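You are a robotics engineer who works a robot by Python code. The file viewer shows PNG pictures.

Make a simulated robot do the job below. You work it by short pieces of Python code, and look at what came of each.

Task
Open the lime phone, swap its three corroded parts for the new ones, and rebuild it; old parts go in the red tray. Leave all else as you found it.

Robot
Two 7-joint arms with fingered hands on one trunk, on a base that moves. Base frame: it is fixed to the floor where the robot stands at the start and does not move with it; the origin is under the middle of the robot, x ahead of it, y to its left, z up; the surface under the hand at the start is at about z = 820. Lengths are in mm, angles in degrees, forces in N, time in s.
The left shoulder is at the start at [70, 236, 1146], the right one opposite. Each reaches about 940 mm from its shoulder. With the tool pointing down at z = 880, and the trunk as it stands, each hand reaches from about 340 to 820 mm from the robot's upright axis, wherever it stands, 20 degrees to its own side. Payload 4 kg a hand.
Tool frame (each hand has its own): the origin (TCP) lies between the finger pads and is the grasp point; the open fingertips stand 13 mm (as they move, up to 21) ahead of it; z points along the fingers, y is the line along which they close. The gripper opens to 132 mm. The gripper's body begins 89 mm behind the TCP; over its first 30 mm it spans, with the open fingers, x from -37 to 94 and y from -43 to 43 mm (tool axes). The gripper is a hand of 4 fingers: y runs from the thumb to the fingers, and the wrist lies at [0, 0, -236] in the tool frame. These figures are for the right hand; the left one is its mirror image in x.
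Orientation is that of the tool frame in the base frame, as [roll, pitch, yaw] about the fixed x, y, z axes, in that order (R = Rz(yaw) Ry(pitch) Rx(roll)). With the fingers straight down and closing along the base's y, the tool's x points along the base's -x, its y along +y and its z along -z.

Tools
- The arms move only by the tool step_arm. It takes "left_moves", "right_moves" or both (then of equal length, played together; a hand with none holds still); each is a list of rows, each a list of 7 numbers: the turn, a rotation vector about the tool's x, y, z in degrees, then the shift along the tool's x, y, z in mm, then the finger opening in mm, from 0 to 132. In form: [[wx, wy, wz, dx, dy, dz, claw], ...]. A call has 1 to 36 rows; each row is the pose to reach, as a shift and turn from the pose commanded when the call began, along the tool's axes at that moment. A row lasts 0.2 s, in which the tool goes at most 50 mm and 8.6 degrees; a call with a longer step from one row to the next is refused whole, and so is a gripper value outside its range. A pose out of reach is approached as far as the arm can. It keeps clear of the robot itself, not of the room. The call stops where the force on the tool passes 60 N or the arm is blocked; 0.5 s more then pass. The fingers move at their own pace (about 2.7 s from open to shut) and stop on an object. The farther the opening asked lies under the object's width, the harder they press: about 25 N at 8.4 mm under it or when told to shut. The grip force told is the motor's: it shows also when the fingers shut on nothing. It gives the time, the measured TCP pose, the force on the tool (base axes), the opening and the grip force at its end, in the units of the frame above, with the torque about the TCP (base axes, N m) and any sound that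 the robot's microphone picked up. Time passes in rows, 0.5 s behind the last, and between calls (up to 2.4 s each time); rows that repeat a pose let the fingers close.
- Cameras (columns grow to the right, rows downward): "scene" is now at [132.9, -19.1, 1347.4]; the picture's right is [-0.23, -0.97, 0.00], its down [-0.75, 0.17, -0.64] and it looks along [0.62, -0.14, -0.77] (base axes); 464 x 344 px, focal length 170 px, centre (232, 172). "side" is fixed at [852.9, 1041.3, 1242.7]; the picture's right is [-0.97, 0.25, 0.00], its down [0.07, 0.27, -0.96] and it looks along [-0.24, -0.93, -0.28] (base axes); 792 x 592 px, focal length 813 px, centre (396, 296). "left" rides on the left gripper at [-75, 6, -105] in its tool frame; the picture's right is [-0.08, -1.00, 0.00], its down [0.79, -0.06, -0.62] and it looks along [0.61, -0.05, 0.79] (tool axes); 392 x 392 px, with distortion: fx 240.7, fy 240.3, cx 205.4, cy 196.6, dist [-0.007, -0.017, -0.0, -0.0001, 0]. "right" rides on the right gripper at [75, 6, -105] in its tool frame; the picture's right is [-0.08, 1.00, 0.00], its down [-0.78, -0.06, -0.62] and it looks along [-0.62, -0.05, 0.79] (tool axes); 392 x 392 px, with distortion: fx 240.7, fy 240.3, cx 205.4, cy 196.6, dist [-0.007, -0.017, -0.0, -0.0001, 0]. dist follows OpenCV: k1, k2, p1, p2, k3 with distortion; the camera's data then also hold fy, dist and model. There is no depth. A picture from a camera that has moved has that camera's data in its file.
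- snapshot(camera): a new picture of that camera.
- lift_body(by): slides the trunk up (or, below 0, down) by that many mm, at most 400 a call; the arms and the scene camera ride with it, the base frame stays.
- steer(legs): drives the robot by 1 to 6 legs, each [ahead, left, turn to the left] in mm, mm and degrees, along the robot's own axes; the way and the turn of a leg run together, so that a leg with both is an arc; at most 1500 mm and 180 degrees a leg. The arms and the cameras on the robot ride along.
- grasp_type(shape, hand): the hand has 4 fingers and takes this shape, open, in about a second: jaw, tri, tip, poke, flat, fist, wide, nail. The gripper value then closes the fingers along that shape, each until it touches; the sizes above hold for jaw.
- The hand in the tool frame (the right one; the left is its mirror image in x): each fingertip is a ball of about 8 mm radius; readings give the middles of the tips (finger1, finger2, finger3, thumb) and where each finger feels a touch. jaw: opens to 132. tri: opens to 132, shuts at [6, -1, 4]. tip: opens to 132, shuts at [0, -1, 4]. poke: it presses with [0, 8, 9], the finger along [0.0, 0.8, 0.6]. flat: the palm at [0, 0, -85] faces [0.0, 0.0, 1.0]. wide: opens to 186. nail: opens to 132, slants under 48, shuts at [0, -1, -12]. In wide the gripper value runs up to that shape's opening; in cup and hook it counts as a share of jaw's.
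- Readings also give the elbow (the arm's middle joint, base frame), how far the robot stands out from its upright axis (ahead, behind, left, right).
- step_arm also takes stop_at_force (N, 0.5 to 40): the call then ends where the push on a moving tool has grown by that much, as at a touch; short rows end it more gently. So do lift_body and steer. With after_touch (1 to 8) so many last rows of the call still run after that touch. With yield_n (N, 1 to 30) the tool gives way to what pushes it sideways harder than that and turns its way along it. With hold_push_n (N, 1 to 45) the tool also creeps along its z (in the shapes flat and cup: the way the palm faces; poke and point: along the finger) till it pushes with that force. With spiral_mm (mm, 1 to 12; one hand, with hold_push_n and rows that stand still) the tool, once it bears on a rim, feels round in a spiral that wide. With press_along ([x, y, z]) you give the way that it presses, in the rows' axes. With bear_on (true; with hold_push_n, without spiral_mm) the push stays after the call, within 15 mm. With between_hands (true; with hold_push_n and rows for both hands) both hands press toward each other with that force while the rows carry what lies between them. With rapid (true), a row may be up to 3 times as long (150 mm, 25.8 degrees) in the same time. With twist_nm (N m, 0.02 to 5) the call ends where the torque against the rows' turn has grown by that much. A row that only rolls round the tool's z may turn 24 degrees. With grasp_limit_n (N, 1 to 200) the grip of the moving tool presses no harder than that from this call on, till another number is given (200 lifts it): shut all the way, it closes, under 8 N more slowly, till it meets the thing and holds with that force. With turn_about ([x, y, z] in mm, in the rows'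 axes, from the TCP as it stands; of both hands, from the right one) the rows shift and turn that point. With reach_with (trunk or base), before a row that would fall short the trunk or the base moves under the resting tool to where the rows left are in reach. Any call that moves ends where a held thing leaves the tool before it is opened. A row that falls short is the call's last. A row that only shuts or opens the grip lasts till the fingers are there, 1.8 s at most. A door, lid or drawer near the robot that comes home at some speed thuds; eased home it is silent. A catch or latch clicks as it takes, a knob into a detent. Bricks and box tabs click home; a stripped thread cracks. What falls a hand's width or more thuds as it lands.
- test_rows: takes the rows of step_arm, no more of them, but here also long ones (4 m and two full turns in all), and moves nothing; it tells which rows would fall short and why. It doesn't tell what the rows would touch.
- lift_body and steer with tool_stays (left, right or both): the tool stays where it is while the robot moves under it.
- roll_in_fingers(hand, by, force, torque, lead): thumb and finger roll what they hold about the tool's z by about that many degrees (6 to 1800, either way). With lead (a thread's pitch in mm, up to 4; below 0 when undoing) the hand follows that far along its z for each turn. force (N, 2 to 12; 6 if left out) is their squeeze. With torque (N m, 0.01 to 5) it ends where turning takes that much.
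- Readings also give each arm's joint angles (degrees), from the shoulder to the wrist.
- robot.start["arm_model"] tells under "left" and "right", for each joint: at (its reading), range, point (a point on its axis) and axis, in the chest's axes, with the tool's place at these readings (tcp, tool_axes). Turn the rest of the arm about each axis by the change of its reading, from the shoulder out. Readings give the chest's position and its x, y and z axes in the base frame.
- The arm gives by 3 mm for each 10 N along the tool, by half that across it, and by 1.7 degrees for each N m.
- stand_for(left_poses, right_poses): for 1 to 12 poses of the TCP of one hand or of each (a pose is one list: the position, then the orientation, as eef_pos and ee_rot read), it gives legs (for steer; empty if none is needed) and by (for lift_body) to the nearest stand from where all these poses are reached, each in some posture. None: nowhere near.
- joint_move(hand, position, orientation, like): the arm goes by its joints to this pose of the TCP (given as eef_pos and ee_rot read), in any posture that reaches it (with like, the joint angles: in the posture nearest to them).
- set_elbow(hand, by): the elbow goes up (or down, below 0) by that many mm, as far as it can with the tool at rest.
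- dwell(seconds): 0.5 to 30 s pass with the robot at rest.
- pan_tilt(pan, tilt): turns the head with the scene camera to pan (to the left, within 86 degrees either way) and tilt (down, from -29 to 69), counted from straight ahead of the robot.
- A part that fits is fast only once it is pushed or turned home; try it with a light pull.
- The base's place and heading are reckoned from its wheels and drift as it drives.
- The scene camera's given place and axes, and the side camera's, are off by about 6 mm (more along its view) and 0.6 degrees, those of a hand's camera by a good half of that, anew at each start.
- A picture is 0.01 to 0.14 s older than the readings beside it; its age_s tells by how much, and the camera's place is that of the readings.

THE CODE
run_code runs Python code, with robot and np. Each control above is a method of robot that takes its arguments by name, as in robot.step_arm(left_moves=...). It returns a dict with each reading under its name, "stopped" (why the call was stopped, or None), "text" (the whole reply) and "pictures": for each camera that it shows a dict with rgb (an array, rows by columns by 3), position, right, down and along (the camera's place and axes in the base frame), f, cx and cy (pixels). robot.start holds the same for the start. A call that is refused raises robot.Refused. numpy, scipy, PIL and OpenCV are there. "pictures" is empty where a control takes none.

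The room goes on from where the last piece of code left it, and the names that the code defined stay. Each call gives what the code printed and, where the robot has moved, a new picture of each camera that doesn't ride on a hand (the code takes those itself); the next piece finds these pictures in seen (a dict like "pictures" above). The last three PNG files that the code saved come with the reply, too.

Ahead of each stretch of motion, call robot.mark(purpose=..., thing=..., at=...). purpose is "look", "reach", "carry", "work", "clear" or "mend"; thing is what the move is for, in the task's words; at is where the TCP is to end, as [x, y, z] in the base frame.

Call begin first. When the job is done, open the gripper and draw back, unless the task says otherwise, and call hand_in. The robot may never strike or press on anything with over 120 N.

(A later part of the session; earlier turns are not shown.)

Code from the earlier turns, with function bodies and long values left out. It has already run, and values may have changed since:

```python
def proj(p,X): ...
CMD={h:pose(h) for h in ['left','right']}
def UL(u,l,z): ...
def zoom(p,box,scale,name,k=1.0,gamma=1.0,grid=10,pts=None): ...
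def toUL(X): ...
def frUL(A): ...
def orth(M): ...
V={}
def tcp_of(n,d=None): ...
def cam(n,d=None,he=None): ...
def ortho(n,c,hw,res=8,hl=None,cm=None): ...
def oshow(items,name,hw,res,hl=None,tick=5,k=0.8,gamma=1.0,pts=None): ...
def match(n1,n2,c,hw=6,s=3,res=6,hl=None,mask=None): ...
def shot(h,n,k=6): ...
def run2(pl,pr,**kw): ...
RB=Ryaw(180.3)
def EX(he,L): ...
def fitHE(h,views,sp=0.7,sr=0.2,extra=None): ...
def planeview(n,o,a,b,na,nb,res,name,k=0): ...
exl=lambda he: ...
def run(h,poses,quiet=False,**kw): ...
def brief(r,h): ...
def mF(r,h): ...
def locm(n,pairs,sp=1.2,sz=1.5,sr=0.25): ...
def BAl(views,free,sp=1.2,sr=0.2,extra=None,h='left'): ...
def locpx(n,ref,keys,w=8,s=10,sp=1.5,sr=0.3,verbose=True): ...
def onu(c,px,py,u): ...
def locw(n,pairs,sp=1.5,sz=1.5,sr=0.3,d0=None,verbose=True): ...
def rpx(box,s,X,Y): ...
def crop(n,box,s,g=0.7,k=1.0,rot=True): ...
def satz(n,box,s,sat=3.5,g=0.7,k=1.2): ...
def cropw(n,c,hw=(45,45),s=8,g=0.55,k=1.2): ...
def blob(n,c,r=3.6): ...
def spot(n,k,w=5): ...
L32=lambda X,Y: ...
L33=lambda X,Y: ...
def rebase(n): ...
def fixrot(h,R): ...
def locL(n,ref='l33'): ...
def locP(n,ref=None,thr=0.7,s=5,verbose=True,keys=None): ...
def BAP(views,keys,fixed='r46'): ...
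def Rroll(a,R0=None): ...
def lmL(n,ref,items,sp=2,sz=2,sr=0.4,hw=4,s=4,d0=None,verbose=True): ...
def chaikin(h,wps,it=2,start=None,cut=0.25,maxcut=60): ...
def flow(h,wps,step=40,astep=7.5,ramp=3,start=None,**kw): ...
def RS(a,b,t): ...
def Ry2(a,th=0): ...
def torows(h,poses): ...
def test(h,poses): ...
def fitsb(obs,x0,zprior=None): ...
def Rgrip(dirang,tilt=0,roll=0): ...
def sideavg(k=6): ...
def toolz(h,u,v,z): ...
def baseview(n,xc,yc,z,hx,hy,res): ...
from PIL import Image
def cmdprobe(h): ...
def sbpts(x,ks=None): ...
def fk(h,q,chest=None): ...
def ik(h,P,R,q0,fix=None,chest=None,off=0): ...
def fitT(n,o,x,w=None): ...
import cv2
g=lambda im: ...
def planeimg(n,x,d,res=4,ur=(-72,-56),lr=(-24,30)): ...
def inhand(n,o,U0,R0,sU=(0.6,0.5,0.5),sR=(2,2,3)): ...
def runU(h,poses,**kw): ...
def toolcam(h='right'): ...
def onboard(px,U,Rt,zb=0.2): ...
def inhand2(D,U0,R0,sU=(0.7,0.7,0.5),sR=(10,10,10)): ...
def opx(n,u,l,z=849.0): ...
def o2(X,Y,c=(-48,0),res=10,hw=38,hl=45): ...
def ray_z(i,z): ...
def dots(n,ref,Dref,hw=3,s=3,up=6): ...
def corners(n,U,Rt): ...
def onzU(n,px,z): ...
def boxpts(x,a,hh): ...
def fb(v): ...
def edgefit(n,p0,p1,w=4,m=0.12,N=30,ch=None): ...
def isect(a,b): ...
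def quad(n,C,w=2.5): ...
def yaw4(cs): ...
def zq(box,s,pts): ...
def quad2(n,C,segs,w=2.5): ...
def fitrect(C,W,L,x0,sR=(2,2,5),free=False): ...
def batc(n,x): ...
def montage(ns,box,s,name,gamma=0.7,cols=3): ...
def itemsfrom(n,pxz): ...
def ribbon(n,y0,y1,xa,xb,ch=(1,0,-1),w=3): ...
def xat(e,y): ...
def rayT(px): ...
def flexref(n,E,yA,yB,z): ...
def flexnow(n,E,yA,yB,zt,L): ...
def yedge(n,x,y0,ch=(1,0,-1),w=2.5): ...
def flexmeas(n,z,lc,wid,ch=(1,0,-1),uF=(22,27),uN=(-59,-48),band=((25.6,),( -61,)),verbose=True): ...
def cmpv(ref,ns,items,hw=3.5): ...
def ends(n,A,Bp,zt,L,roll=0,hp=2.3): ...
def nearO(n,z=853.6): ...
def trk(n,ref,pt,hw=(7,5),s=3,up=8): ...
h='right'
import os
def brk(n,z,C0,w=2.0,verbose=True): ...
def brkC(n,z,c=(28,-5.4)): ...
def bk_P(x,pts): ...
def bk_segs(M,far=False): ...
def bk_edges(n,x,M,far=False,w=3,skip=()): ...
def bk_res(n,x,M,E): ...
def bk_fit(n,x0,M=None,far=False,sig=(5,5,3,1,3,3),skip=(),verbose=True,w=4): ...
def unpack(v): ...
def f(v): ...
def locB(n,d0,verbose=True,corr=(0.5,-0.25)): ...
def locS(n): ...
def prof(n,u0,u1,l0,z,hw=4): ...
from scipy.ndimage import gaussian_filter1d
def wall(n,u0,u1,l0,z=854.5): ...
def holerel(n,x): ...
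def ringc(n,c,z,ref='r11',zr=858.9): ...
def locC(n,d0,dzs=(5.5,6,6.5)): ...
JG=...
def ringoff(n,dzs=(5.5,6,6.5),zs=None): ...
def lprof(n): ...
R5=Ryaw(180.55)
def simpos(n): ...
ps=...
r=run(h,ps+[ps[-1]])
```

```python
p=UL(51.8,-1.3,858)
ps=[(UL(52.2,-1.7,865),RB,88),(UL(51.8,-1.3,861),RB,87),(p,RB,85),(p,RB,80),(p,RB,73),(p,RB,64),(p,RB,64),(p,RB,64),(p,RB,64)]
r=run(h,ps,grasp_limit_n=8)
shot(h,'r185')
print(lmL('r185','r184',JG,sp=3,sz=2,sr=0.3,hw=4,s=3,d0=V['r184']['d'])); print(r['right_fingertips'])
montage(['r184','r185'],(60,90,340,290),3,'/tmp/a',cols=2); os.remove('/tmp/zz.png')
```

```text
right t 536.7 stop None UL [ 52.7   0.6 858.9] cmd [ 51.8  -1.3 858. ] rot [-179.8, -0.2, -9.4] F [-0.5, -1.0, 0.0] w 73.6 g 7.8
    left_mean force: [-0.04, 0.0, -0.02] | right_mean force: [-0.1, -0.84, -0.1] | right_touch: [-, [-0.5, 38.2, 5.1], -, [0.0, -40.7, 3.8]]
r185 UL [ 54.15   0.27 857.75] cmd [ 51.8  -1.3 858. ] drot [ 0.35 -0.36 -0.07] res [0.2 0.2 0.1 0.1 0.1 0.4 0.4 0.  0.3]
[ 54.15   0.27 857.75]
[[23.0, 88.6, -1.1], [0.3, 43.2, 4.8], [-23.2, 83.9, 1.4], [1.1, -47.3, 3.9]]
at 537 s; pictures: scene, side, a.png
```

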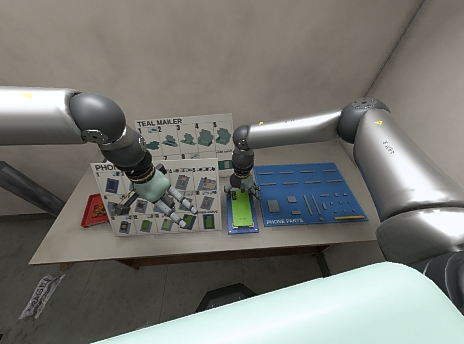

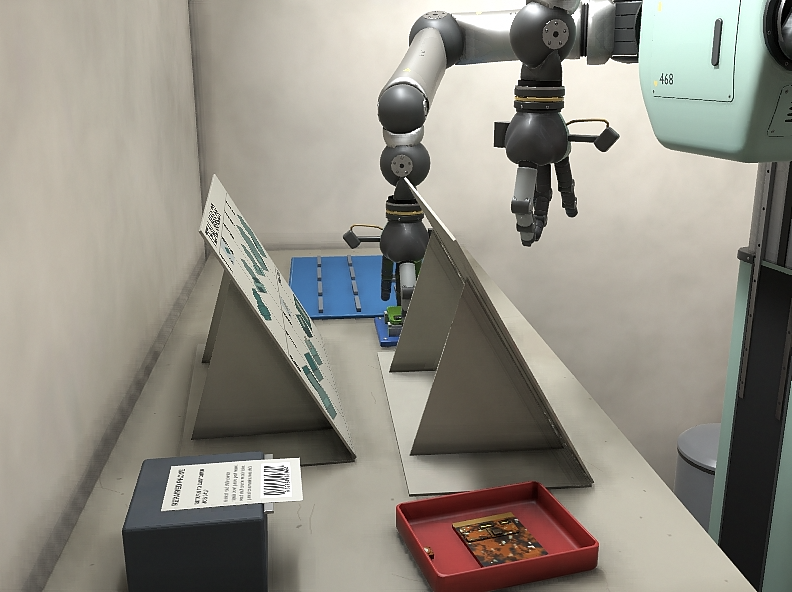

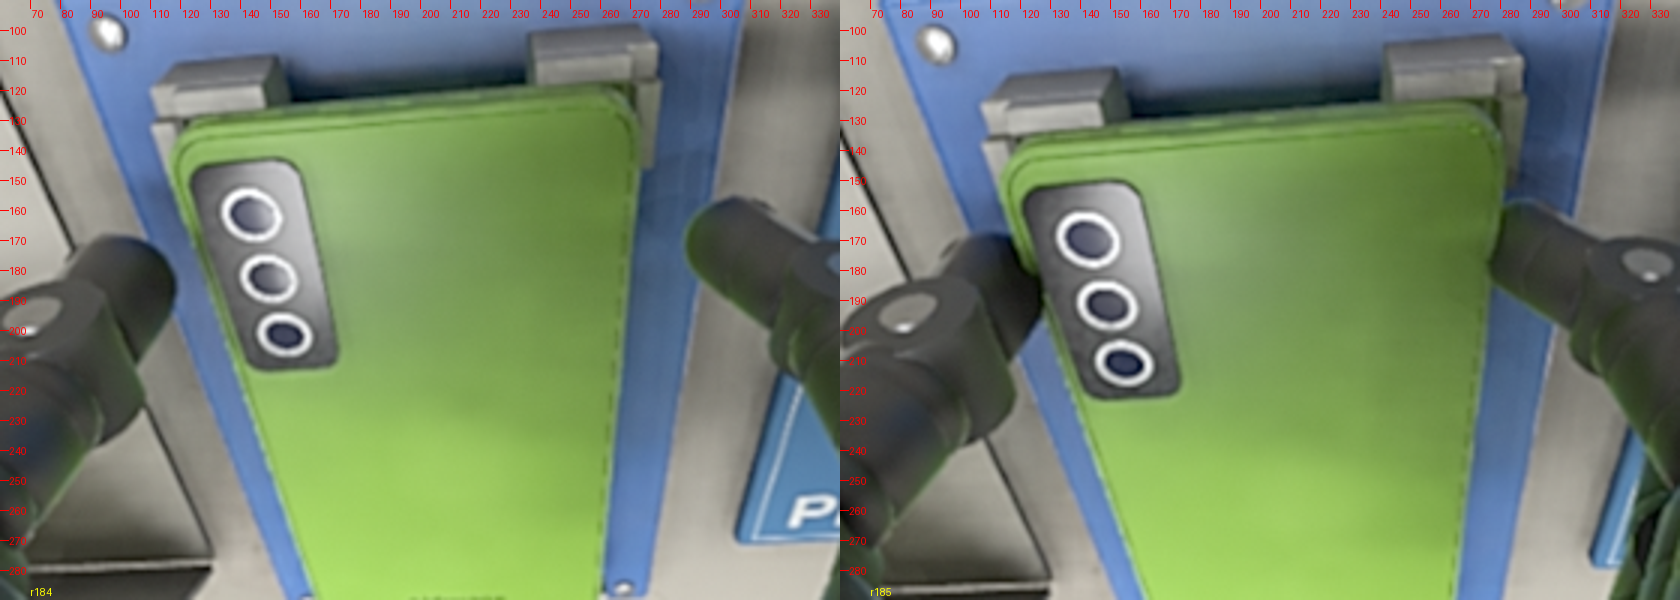

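```python
def edgeline(n):
    # right silhouette of the lime outline along u, on plane z=853
    out=[]
    for u in (72,68,66,64,62,60,57,54,51,48,45,42,39,36):
        c=cam(n); q=proj(c,np.array([UL(u+1,-38,853),UL(u-1,-38,853)]))
        if q.min()<4 or q.max()>388: out.append(None); continue
        e=edgefit(n,q[0],q[1],5,m=0,N=4,ch=(0,1,-1)); out.append(round(float(onzU(n,np.mean(e,0),853)[1]),2))
    return out
for n in ('r31','r32','r33','r34','r35','r36','r37','r1','r2'): print(n,edgeline(n))
oshow([('r32',(58,-38,853)),('r34',(58,-38,853)),('r37',(58,-38,853)),('r1',(58,-38,853))],'/tmp/a',24,16,hl=10,gamma=0.7,tick=2)
for n in V:
    if n[0]=='l':
        C=toUL(cam(n)['position'])
        if C[1]<-30 and abs(C[0])<250: print(n,C.round(0))
```

```text
r31 [-37.24, -37.41, -37.47, -37.51, -37.58, -37.59, -37.52, -37.6, -37.55, -37.61, -37.64, None, None, None]
r32 [-37.02, -37.18, -37.16, -37.19, -37.12, -37.15, -37.15, -37.24, -37.3, -37.34, -37.38, -37.43, -37.34, -37.3]
r33 [-37.5, -37.64, -37.61, -37.6, -37.63, -37.56, -37.53, -37.45, -37.7, -37.81, -37.8, None, None, None]
r34 [-37.95, -38.03, -38.01, -37.91, -37.92, -37.96, -38.08, -38.18, -38.16, -38.16, None, None, None, None]
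r35 [-38.02, -38.0, -37.92, -37.89, -37.89, -37.91, -38.11, -38.13, -38.1, -38.1, None, None, None, None]
r36 [-84.61, -82.53, -38.64, -38.7, -38.68, -38.75, -38.68, -38.77, -38.7, None, None, None, None, None]
r37 [-36.68, -36.89, -37.09, -37.23, -37.26, -37.21, -37.25, -37.24, -37.24, -37.17, -37.37, -37.38, -37.35, -37.41]
r1 [-35.93, -35.88, -36.16, -36.16, -36.1, -36.05, -35.82, -35.64, -35.8, -36.27, -36.36, -36.45, -36.48, -37.82]
r2 [-36.32, -36.16, -36.16, -36.16, -36.12, -35.98, -35.96, -36.38, -36.26, -36.29, -36.54, -36.34, -36.43, -36.73]
at 537 s; pictures: a.png
```

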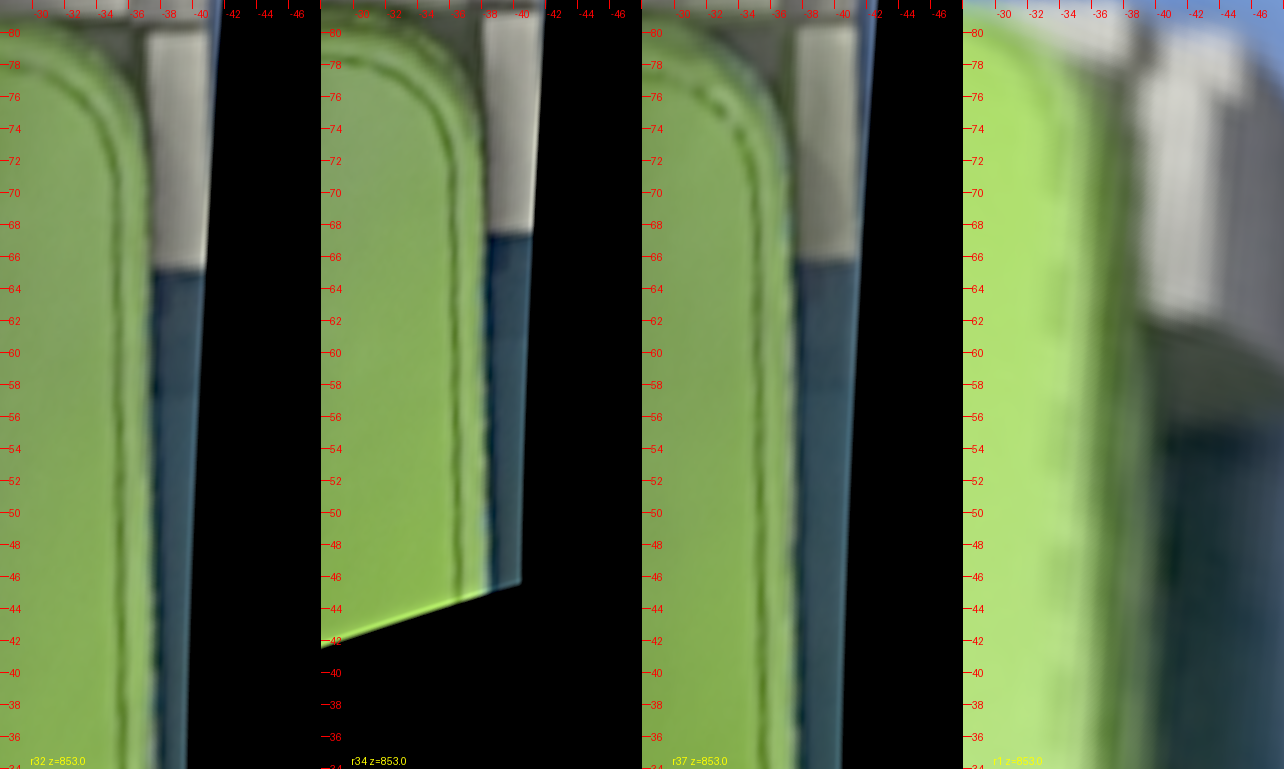

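```python
p=UL(51.8,-0.9,857.8)
r=run(h,[(p,RB,58),(p,RB,55),(p,RB,55),(p,RB,55),(p,RB,55)],grasp_limit_n=15)
shot(h,'r186'); print(r['right_fingertips'])
montage(['r185','r186'],(60,90,392,290),3,'/tmp/a',cols=1); os.remove('/tmp/zz.png')
```

```text
right t 537.9 stop None UL [ 52.6   0.9 858.7] cmd [ 51.8  -0.9 857.8] rot [-179.8, -0.2, -9.4] F [1.2, -1.0, 1.0] w 72.2 g 15.3
    left_mean force: [0.07, 0.06, 0.02] | right_mean force: [-0.24, -0.7, 0.13] | right_touch: [-, [0.6, 37.9, 3.8], -, [0.0, -40.2, 3.9]]
[[22.5, 84.9, 1.2], [0.4, 42.1, 5.6], [-23.2, 83.9, 1.4], [0.0, -46.1, 5.0]]
at 538 s; pictures: scene, side, a.png
```

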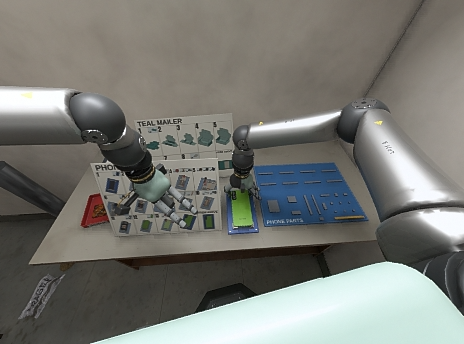

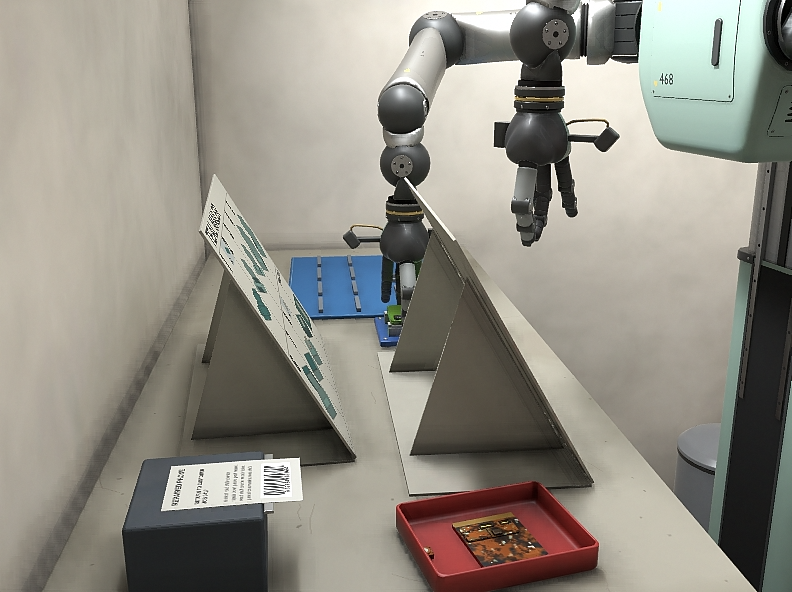

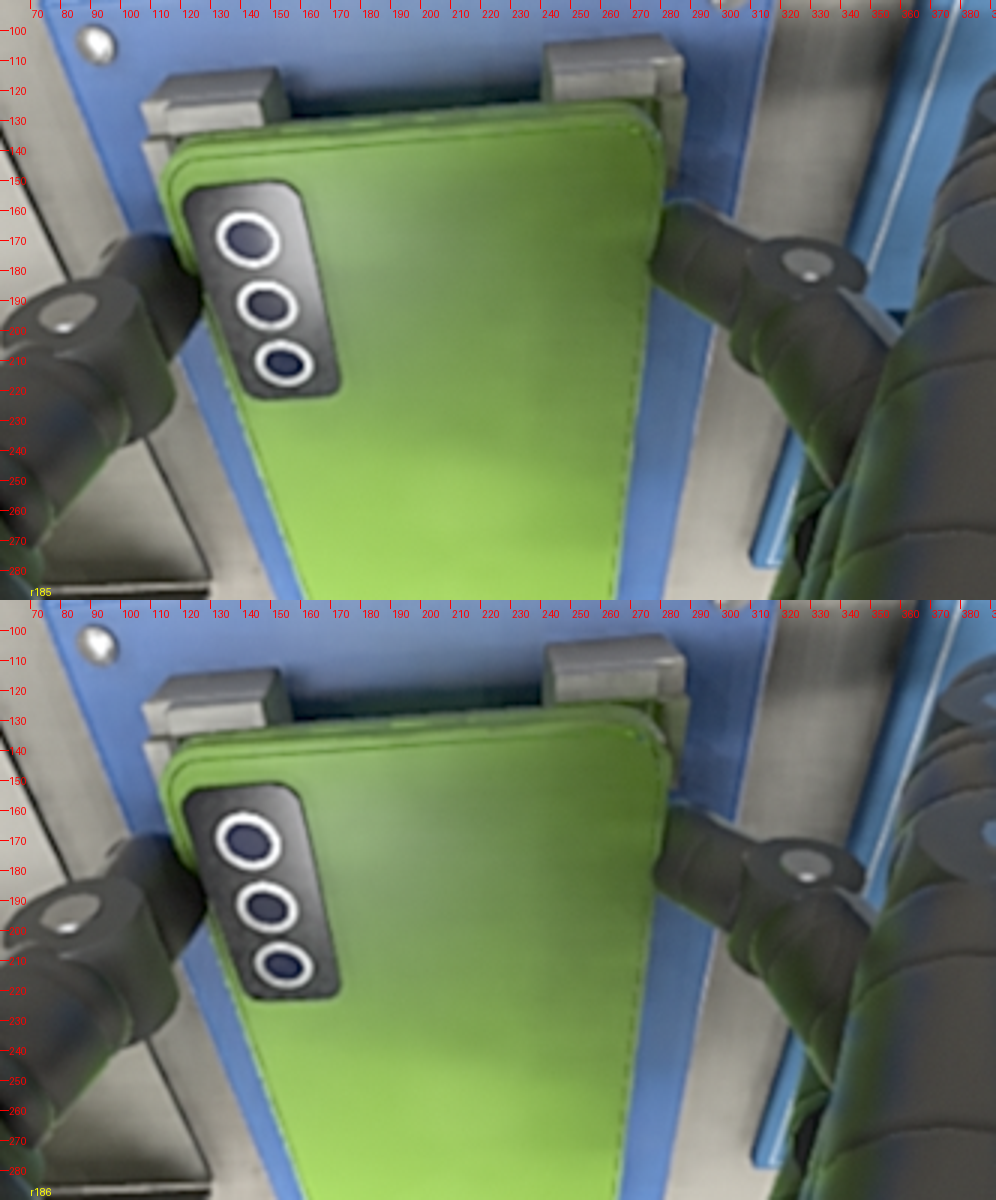

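```python
robot.mark(purpose='clear',thing='SIM tray',at=[float(x) for x in UL(34,-34,878)])
p=UL(51.8,-0.9,857.6)
ps=[(p,RB,68),(p,RB,73),(p,RB,78),(p,RB,85),(UL(51.8,-0.9,859),RB,88),(UL(51.8,-0.9,864),RB,88),(UL(51.8,-0.9,871),RB,88),(UL(49,-6,877),RB,88),(UL(42,-19,879),RB,88),(UL(36,-30,879),RB,88),(UL(34,-34,878),RB,88),(UL(34,-34,878),RB,88)]
r=run(h,ps,grasp_limit_n=8)
shot(h,'r187',k=10)
print(lmL('r187','r184',JG,sp=3,sz=2,sr=0.3,hw=4,s=4,d0=V['r184']['d']))
print(edgeline('r187'))
oshow([('r32',(58,-38,853)),('r187',(58,-38,853))],'/tmp/a',24,16,hl=10,gamma=0.7,tick=2)
montage(['r187'],(0,0,392,392),2,'/tmp/b',cols=1); os.remove('/tmp/zz.png')
```

```text
right t 541.1 stop None UL [ 35.5 -35.  877.1] cmd [ 34. -34. 878.] rot [-179.8, -0.2, -9.3] F [0.8, 0.2, -0.3] w 88.7 g 0.0
r187 UL [ 36.79 -33.2  876.04] cmd [ 34. -34. 878.] drot [0.74 0.21 0.07] res [0.6 1.4 1.3 3.9 1.  1.5 0.3 0.4]
[ 36.79 -33.2  876.04]
[-37.38, -37.41, -37.4, -37.45, -37.55, -37.55, -37.6, -37.66, -37.65, -37.69, -37.61, -37.72, -37.7, -37.97]
at 541 s; pictures: scene, side, a.png, b.png
```

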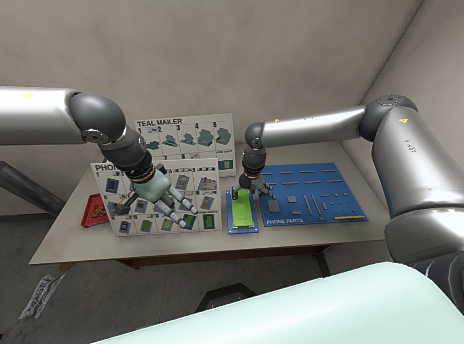

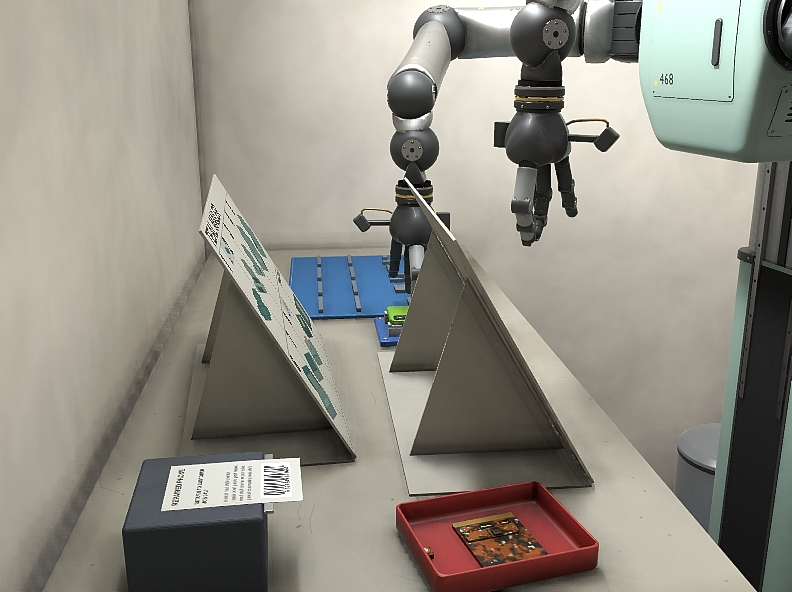

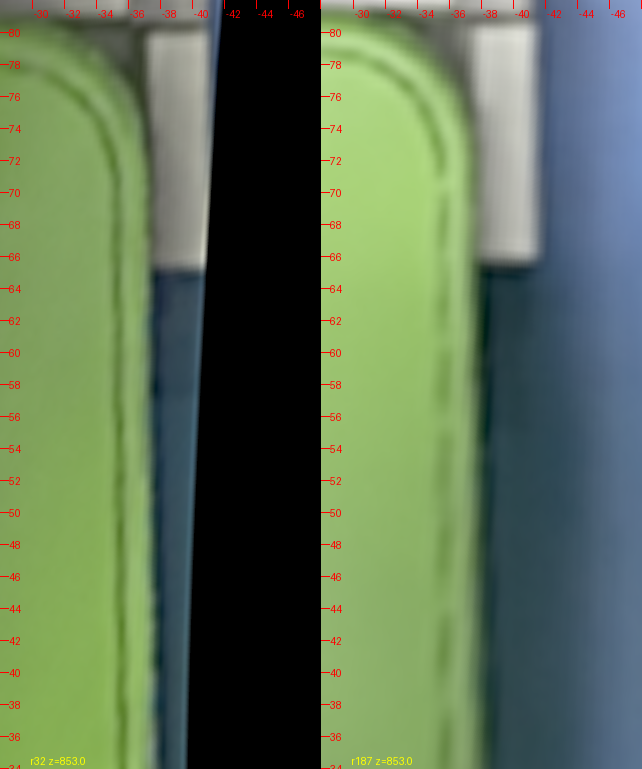

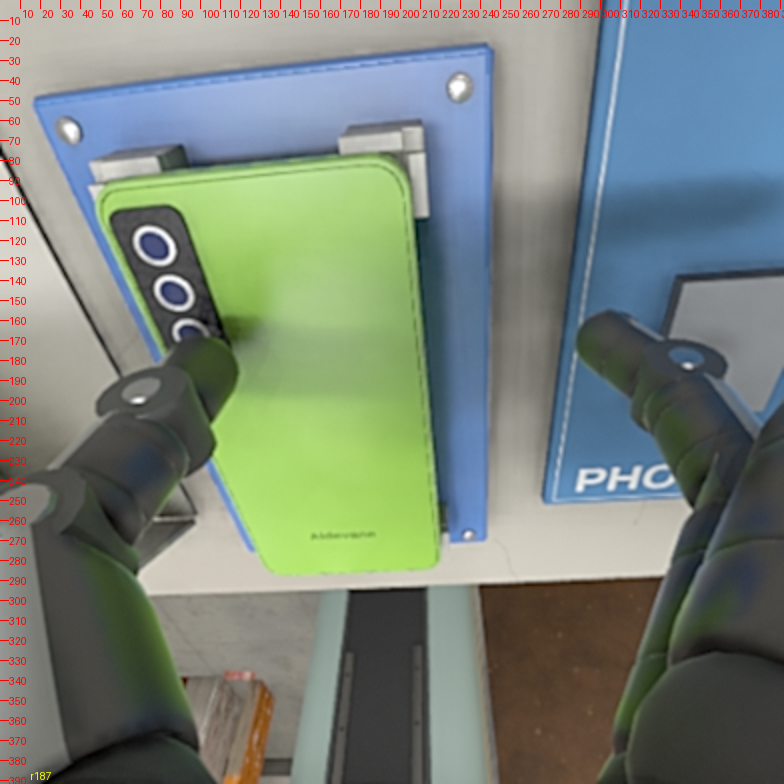

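```python
JG2=[(89.26,53.75,831.83),(90.1,-51.39,831.83),(-95.61,-53.16,831.91),(96,60,831),(97,-58,831),(-102,-59,831),(66,-40.5,848.3),(84.5,38.5,848.3),(85,-37,848.3)]
for n,ref in (('r187','r30'),('r184','r30')):
    print(lmL(n,ref,JG2+[(-96.36,51.99,831.98)],sp=3,sz=2,sr=0.4,hw=4,s=3,d0=V[n]['d']))
    x,E=bk_fit(n,[-2.2,0.4,857.5,0,0,0.5],far=False,sig=(5,5,3,2,3,3),w=4,skip=('Hn','Hr','Hl','Hf')+(('Lf',) if n=='r187' else ()))
x,E=bk_fit('r30',[-2.2,0.4,857.5,0,0,0.5],far=False,sig=(5,5,3,2,3,3),w=4,skip=('Hn','Hr','Hl','Hf'))
oshow([('r30',(70,0,856.7)),('r187',(70,0,856.7))],'/tmp/a',26,8,hl=48,gamma=0.7)
oshow([('r30',(-66,0,856.7)),('r187',(-66,0,856.7))],'/tmp/b',26,8,hl=48,gamma=1.0)
for c in [(-58.6,6,856.7),(-58.6,-6,856.7)]: print(match('r30','r187',np.array(c),4,3),match('r30','r184',np.array(c),4,3))
ringoff('r187',zs=(858.9,)); ringoff('r184',zs=(858.9,))
```

```text
r187 UL [ 36.28 -32.95 876.33] cmd [ 34. -34. 878.] drot [ 0.26 -0.15  0.15] res [0.6 1.1 0.6 0.4 0.3 3.9 0.4]
[ 36.28 -32.95 876.33]
r187 back [ -1.72   0.13 857.91   0.39  -0.1    0.55] res {'Ln': (0.0, -0.0), 'Rf': (0.1, -0.0), 'Rn': (-0.3, 0.3), 'N': (0.0, -0.0)}
r184 UL [ 54.5   -1.51 866.65] cmd [ 52.6  -2.2 868. ] drot [ 0.15 -0.45  0.03] res [0.3 0.4 0.3 0.2 0.1 0.4 0.1 0.8 0.1]
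[ 54.5   -1.51 866.65]
r184 back [ -2.72   0.3  857.58   0.18  -0.46   0.54] res {'Lf': (0.0, -0.0), 'Ln': (-0.0, -0.0), 'Rf': (-0.0, -0.0), 'Rn': (0.0, 0.0), 'N': (0.0, -0.0)}
r30 back [ -2.04   0.31 857.76   0.42  -0.25   0.56] res {'Lf': (0.0, 0.0), 'Ln': (0.0, 0.0), 'Rf': (0.0, 0.0), 'Rn': (-0.1, 0.1), 'N': (0.0, -0.0)}
(array([-58.49,   6.52, 856.7 ]), 0.9799759387969971) (array([-58.55,   6.06, 856.7 ]), 0.9803895354270935)
(array([-58.59,  -5.55, 856.7 ]), 0.9901883006095886) (array([-58.48,  -6.23, 856.7 ]), 0.9650330543518066)
z 858.90 off [[0.7, 0.6], [0.7, 0.7], [0.7, 0.7]] mean [0.7  0.67] yaw -0.22 [0.88 0.93 0.66]
z 858.90 off [[0.0, 0.4], [0.1, 0.5], [0.0, 0.3]] mean [0.03 0.4 ] yaw 0.22 [0.68 0.81 0.94]
at 541 s; pictures: a.png, b.png
```

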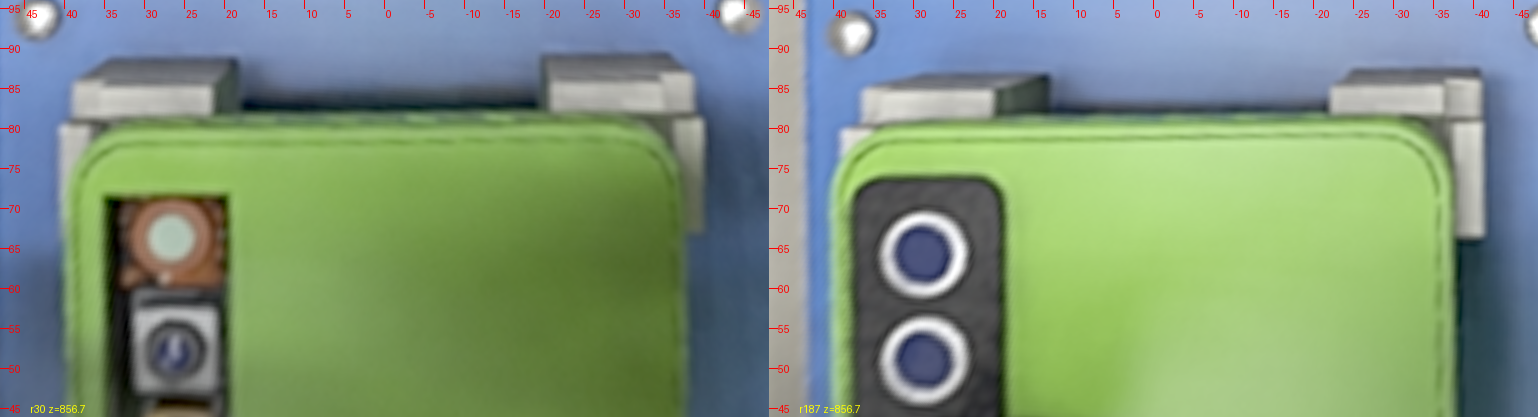

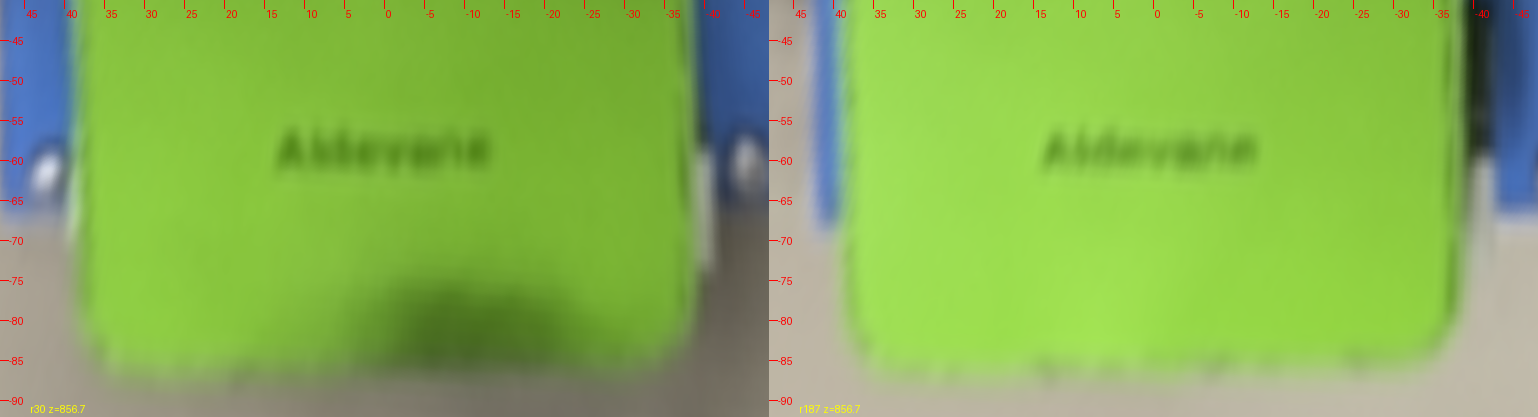

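```python
pL,RLc_=CMD['left']
for q in ([0,-85,13],[0,82,13],[30,111,0],[-30,111,0]):
    X=toUL(pL+RLc_@np.array(q,float)); print(X.round(0),'gap to board',round((-87+0.577*(X[2]-823)-X[0])*0.866))
robot.mark(purpose='clear',thing='rebuilt phone',at=[float(x) for x in UL(-10,-150,970)])
pr=flow('right',[(UL(28,-52,905),RB,100),(UL(-10,-150,970),RB,132)],step=16,ramp=3)
n=len(pr); print(n, test('right',pr))
pl=[(pL,RLc_,12+(132-12)*min(1,(i+1)/12)) for i in range(max(n,13))]
r=run2(pl,pr,grasp_limit_n=200)
shot('right','r188')
montage(['r188'],(0,0,392,392),2,'/tmp/b',cols=1); os.remove('/tmp/zz.png')
```

```text
[ -37.  322. 1020.] gap to board 55
[-126.  180. 1024.] gap to board 134
[-116.  140. 1038.] gap to board 132
[-166.  172. 1038.] gap to board 176
13 every row is in reach
right fingertips at the last pose, as now bent (base frame): [[436.0, -384.0, 979.0], [421.0, -333.0, 963.0], [390.0, -379.0, 981.0], [439.0, -229.0, 965.0]]
left t 544.3 stop None UL [ -81.9  249.9 1037.5] cmd [ -82.  250. 1035.] rot [179.1, -0.6, -42.1] F [-0.5, 0.0, 0.3] w 91.8 g 0.0
right t 544.3 stop None UL [  -8.7 -149.   970. ] cmd [ -10. -150.  970.] rot [-179.7, -0.2, -9.3] F [0.5, 0.0, 0.7] w 130.6 g 0.1
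at 544 s; pictures: scene, side, b.png
```

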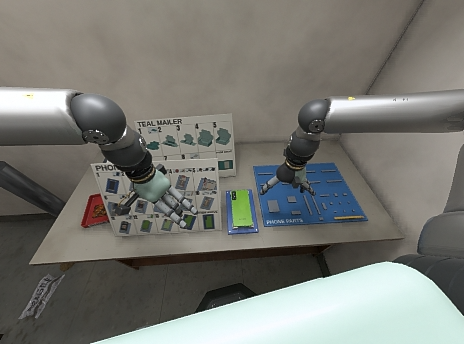

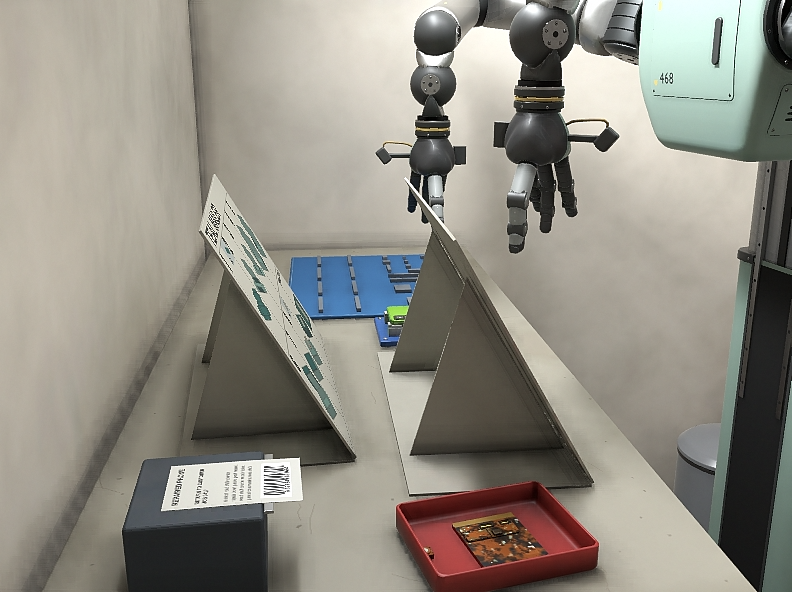

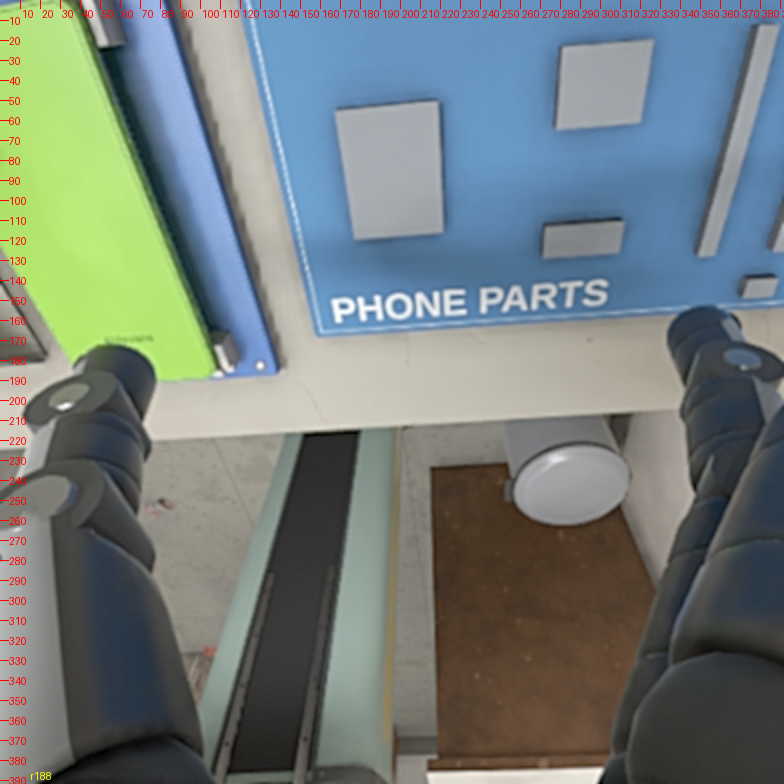

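```python
zoom(seen['side'],(385,470,610,592),6,'/tmp/a',gamma=0.9)
zoom(seen['scene'],(70,100,390,250),5,'/tmp/b',gamma=0.9,grid=20)
oshow([('r188',(40,-36,852))],'/tmp/c',45,10,hl=16,gamma=0.7)
shot('left','l102')
```

```text
at 545 s; pictures: a.png, b.png, c.png
```

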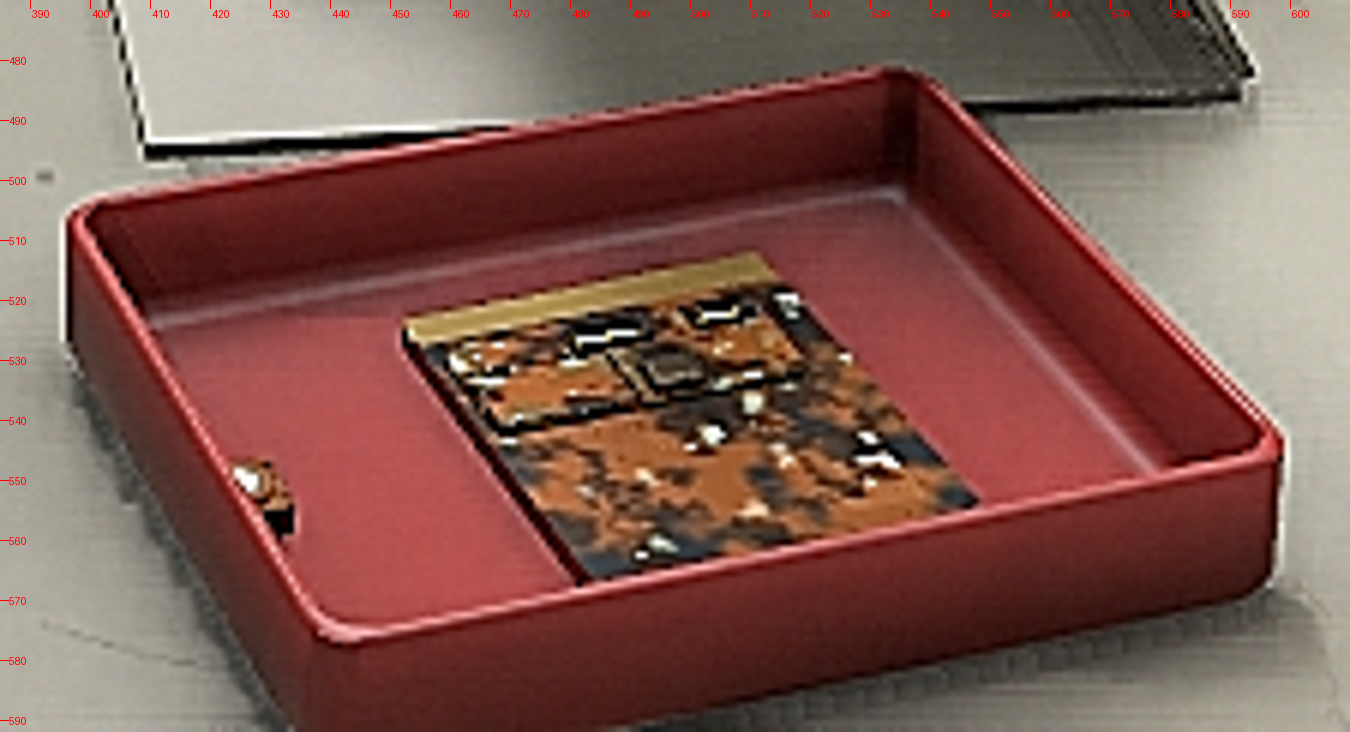

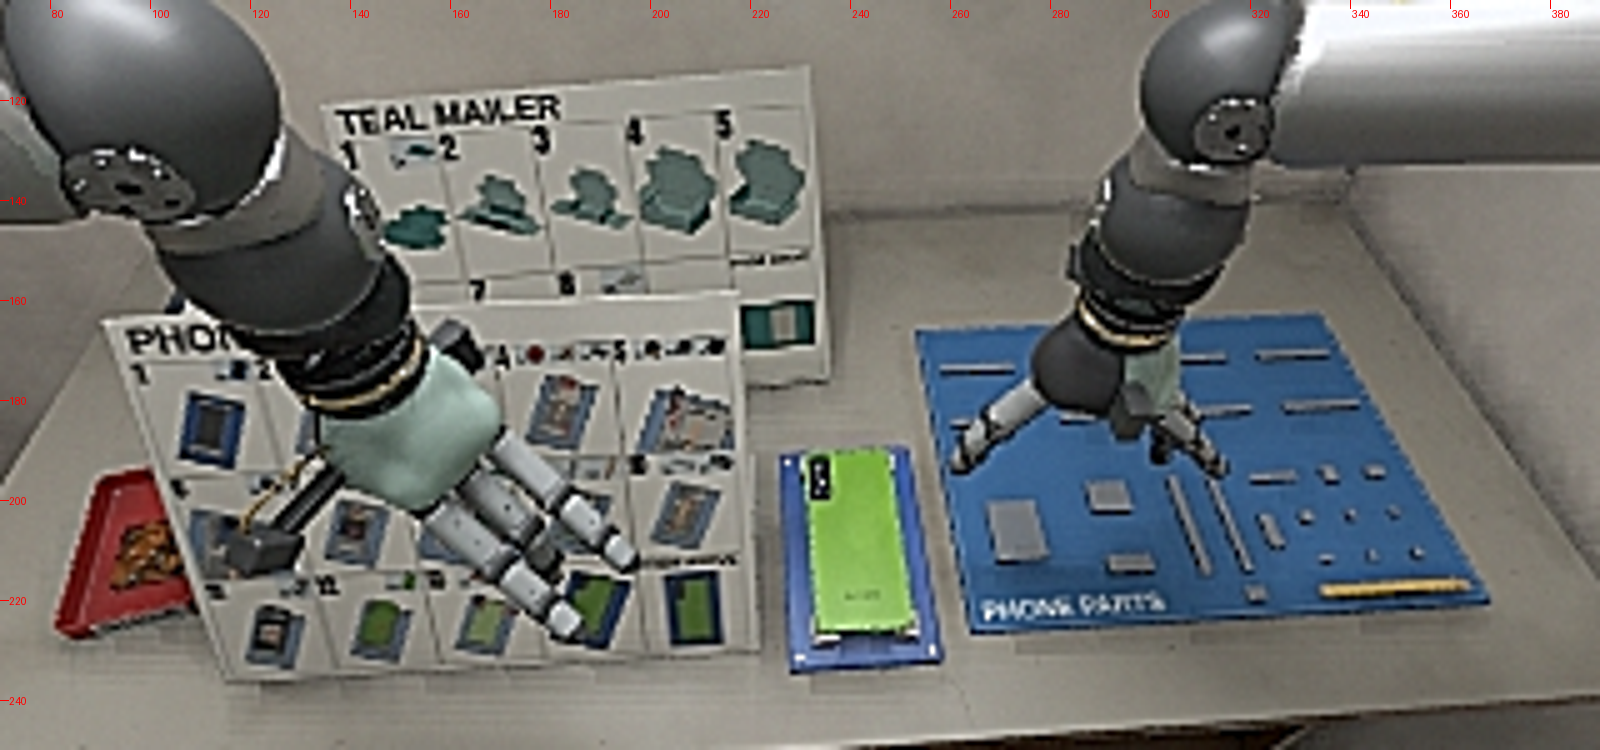

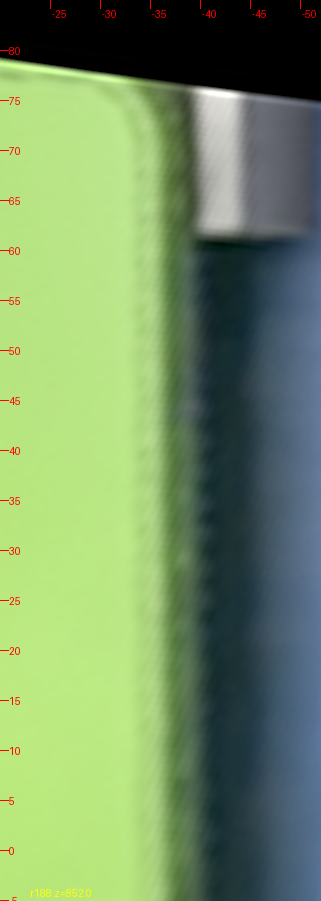

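```python
shot('right','r189',k=16)
def sideview(n,lp=-37.8):
    c=cam(n); us=np.arange(78,10,-0.1); zs=np.arange(861,841,-0.1)
    U,Z=np.meshgrid(us,zs); P=frUL(np.c_[U.ravel(),lp+(U.ravel()-55)*0.009,Z.ravel()]); q=proj(c,P)-0.5
    return cv2.remap(np.asarray(V[n]['rgb'],np.float32),q[:,0].reshape(U.shape).astype(np.float32),q[:,1].reshape(U.shape).astype(np.float32),cv2.INTER_CUBIC)
ims=[sideview(n) for n in ('r1','r2','r189')]
im=np.concatenate(ims,0); im=255*(np.clip(im,0,255)/255)**0.6
Image.fromarray(im.astype(np.uint8)).resize((im.shape[1]*2,im.shape[0]*2),Image.BICUBIC).save('/tmp/a.png')
for n,a in zip(('r1','r2','r189'),ims):
    g=(a[...,1]-a[...,2]); print(n,[int(np.clip(g[60:150,i:i+40],0,None).mean()) for i in range(100,640,40)])
```

```text
r1 [28, 28, 27, 26, 26, 26, 25, 26, 28, 25, 25, 26, 28, 26]
r2 [30, 32, 31, 30, 30, 27, 29, 28, 24, 25, 25, 28, 27, 24]
r189 [30, 29, 23, 22, 22, 20, 23, 28, 25, 28, 26, 26, 27, 27]
at 545 s; pictures: a.png
```

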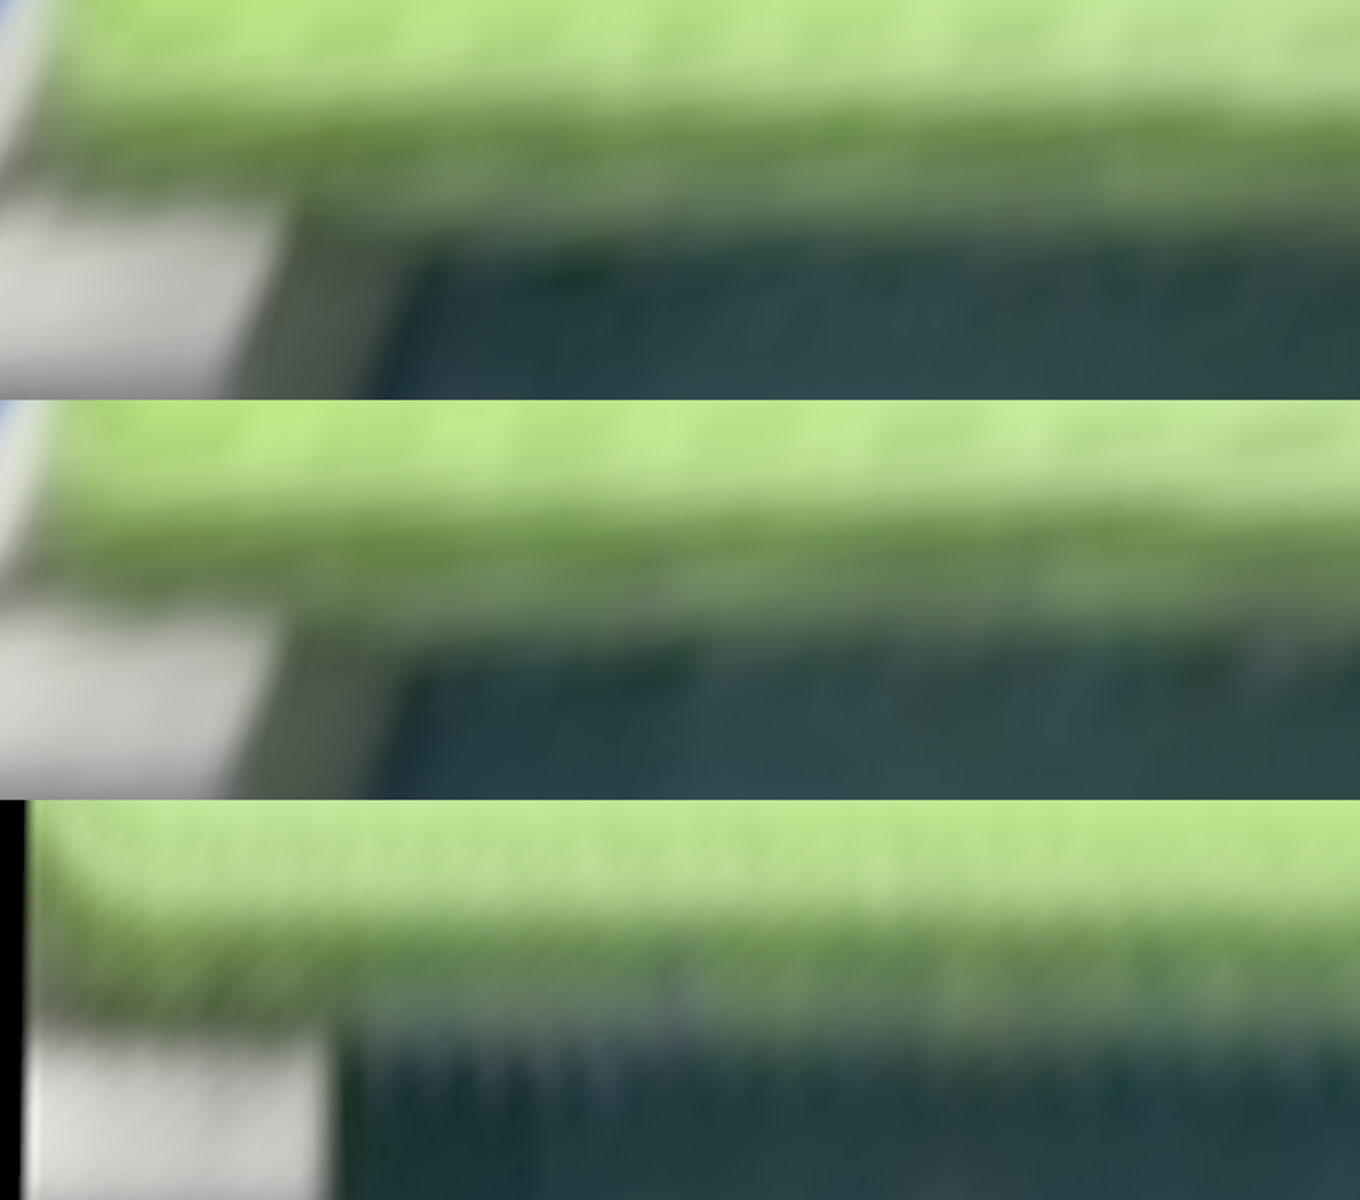

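```python
for n in V:
    C=toUL(cam(n)['position'])
    if n[1:].isdigit() and C[1]<-25:
        q=proj(cam(n),UL(54,-38,852))[0]; fw=(UL(54,-38,852)-cam(n)['position'])@cam(n)['along']
        if fw>0 and 5<q[0]<387 and 5<q[1]<387 and np.linalg.norm(C-[54,-38,852])<330: print(n,C.round(0),q.round(0))
print(edgeline('r19'))
oshow([('r19',(56,-38,853)),('r32',(56,-38,853)),('r187',(56,-38,853))],'/tmp/a',24,16,hl=10,gamma=0.6,tick=2)
```

```text
r0 [ -35. -203. 1075.] [364. 141.]
r1 [  -8. -133. 1014.] [139. 171.]
r2 [  -9. -134. 1014.] [138. 170.]
r19 [124. -33. 982.] [224. 154.]
r31 [116. -40. 975.] [362.   6.]
r32 [106. -40. 975.] [337.   7.]
r33 [106. -41. 962.] [352.   9.]
r34 [106. -41. 953.] [364.  10.]
r35 [106. -41. 953.] [364.  10.]
r36 [106. -41. 950.] [368.  10.]
r37 [106. -41. 976.] [336.   9.]
r42 [ 226. -204.  962.] [ 27. 288.]
r43 [ 229. -206.  943.] [ 16. 314.]
r44 [ 227. -204.  969.] [ 32. 281.]
r69 [ 115. -299.  932.] [ 61. 213.]
r74 [ 115. -338.  941.] [ 20. 207.]
r75 [ 115. -338.  932.] [124. 203.]
r132 [ 114. -300.  935.] [ 16. 216.]
r133 [ 114. -299.  932.] [ 48. 214.]
r146 [ 116. -337.  937.] [ 43. 207.]
r147 [ 115. -337.  932.] [116. 203.]
r149 [ 97. -25. 949.] [249. 129.]
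r150 [ 96. -26. 948.] [249. 128.]
r151 [ 97. -25. 947.] [250. 131.]
r152 [ 97. -25. 947.] [250. 131.]
r163 [ 226. -203.  968.] [ 29. 282.]
r164 [ 226. -203.  940.] [  9. 315.]
r165 [ 227. -205.  942.] [ 11. 313.]
r187 [104. -41. 975.] [209. 130.]
r188 [  58. -158. 1069.] [51. 36.]
r189 [  58. -158. 1069.] [51. 36.]
[-38.06, -38.47, -38.61, -38.93, -38.98, -38.99, -38.9, -38.9, -38.8, -38.72, -38.7, -38.68, -36.98, -36.23]
at 545 s; pictures: a.png
```

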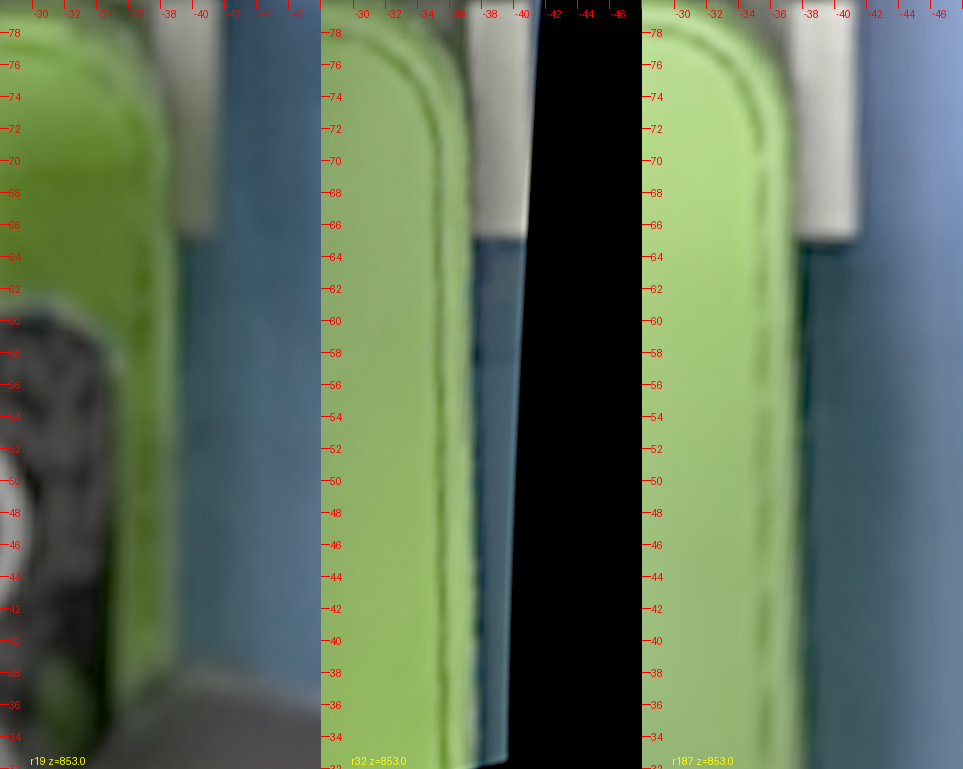

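Request:
hand_in()

```text
Handed in.
```

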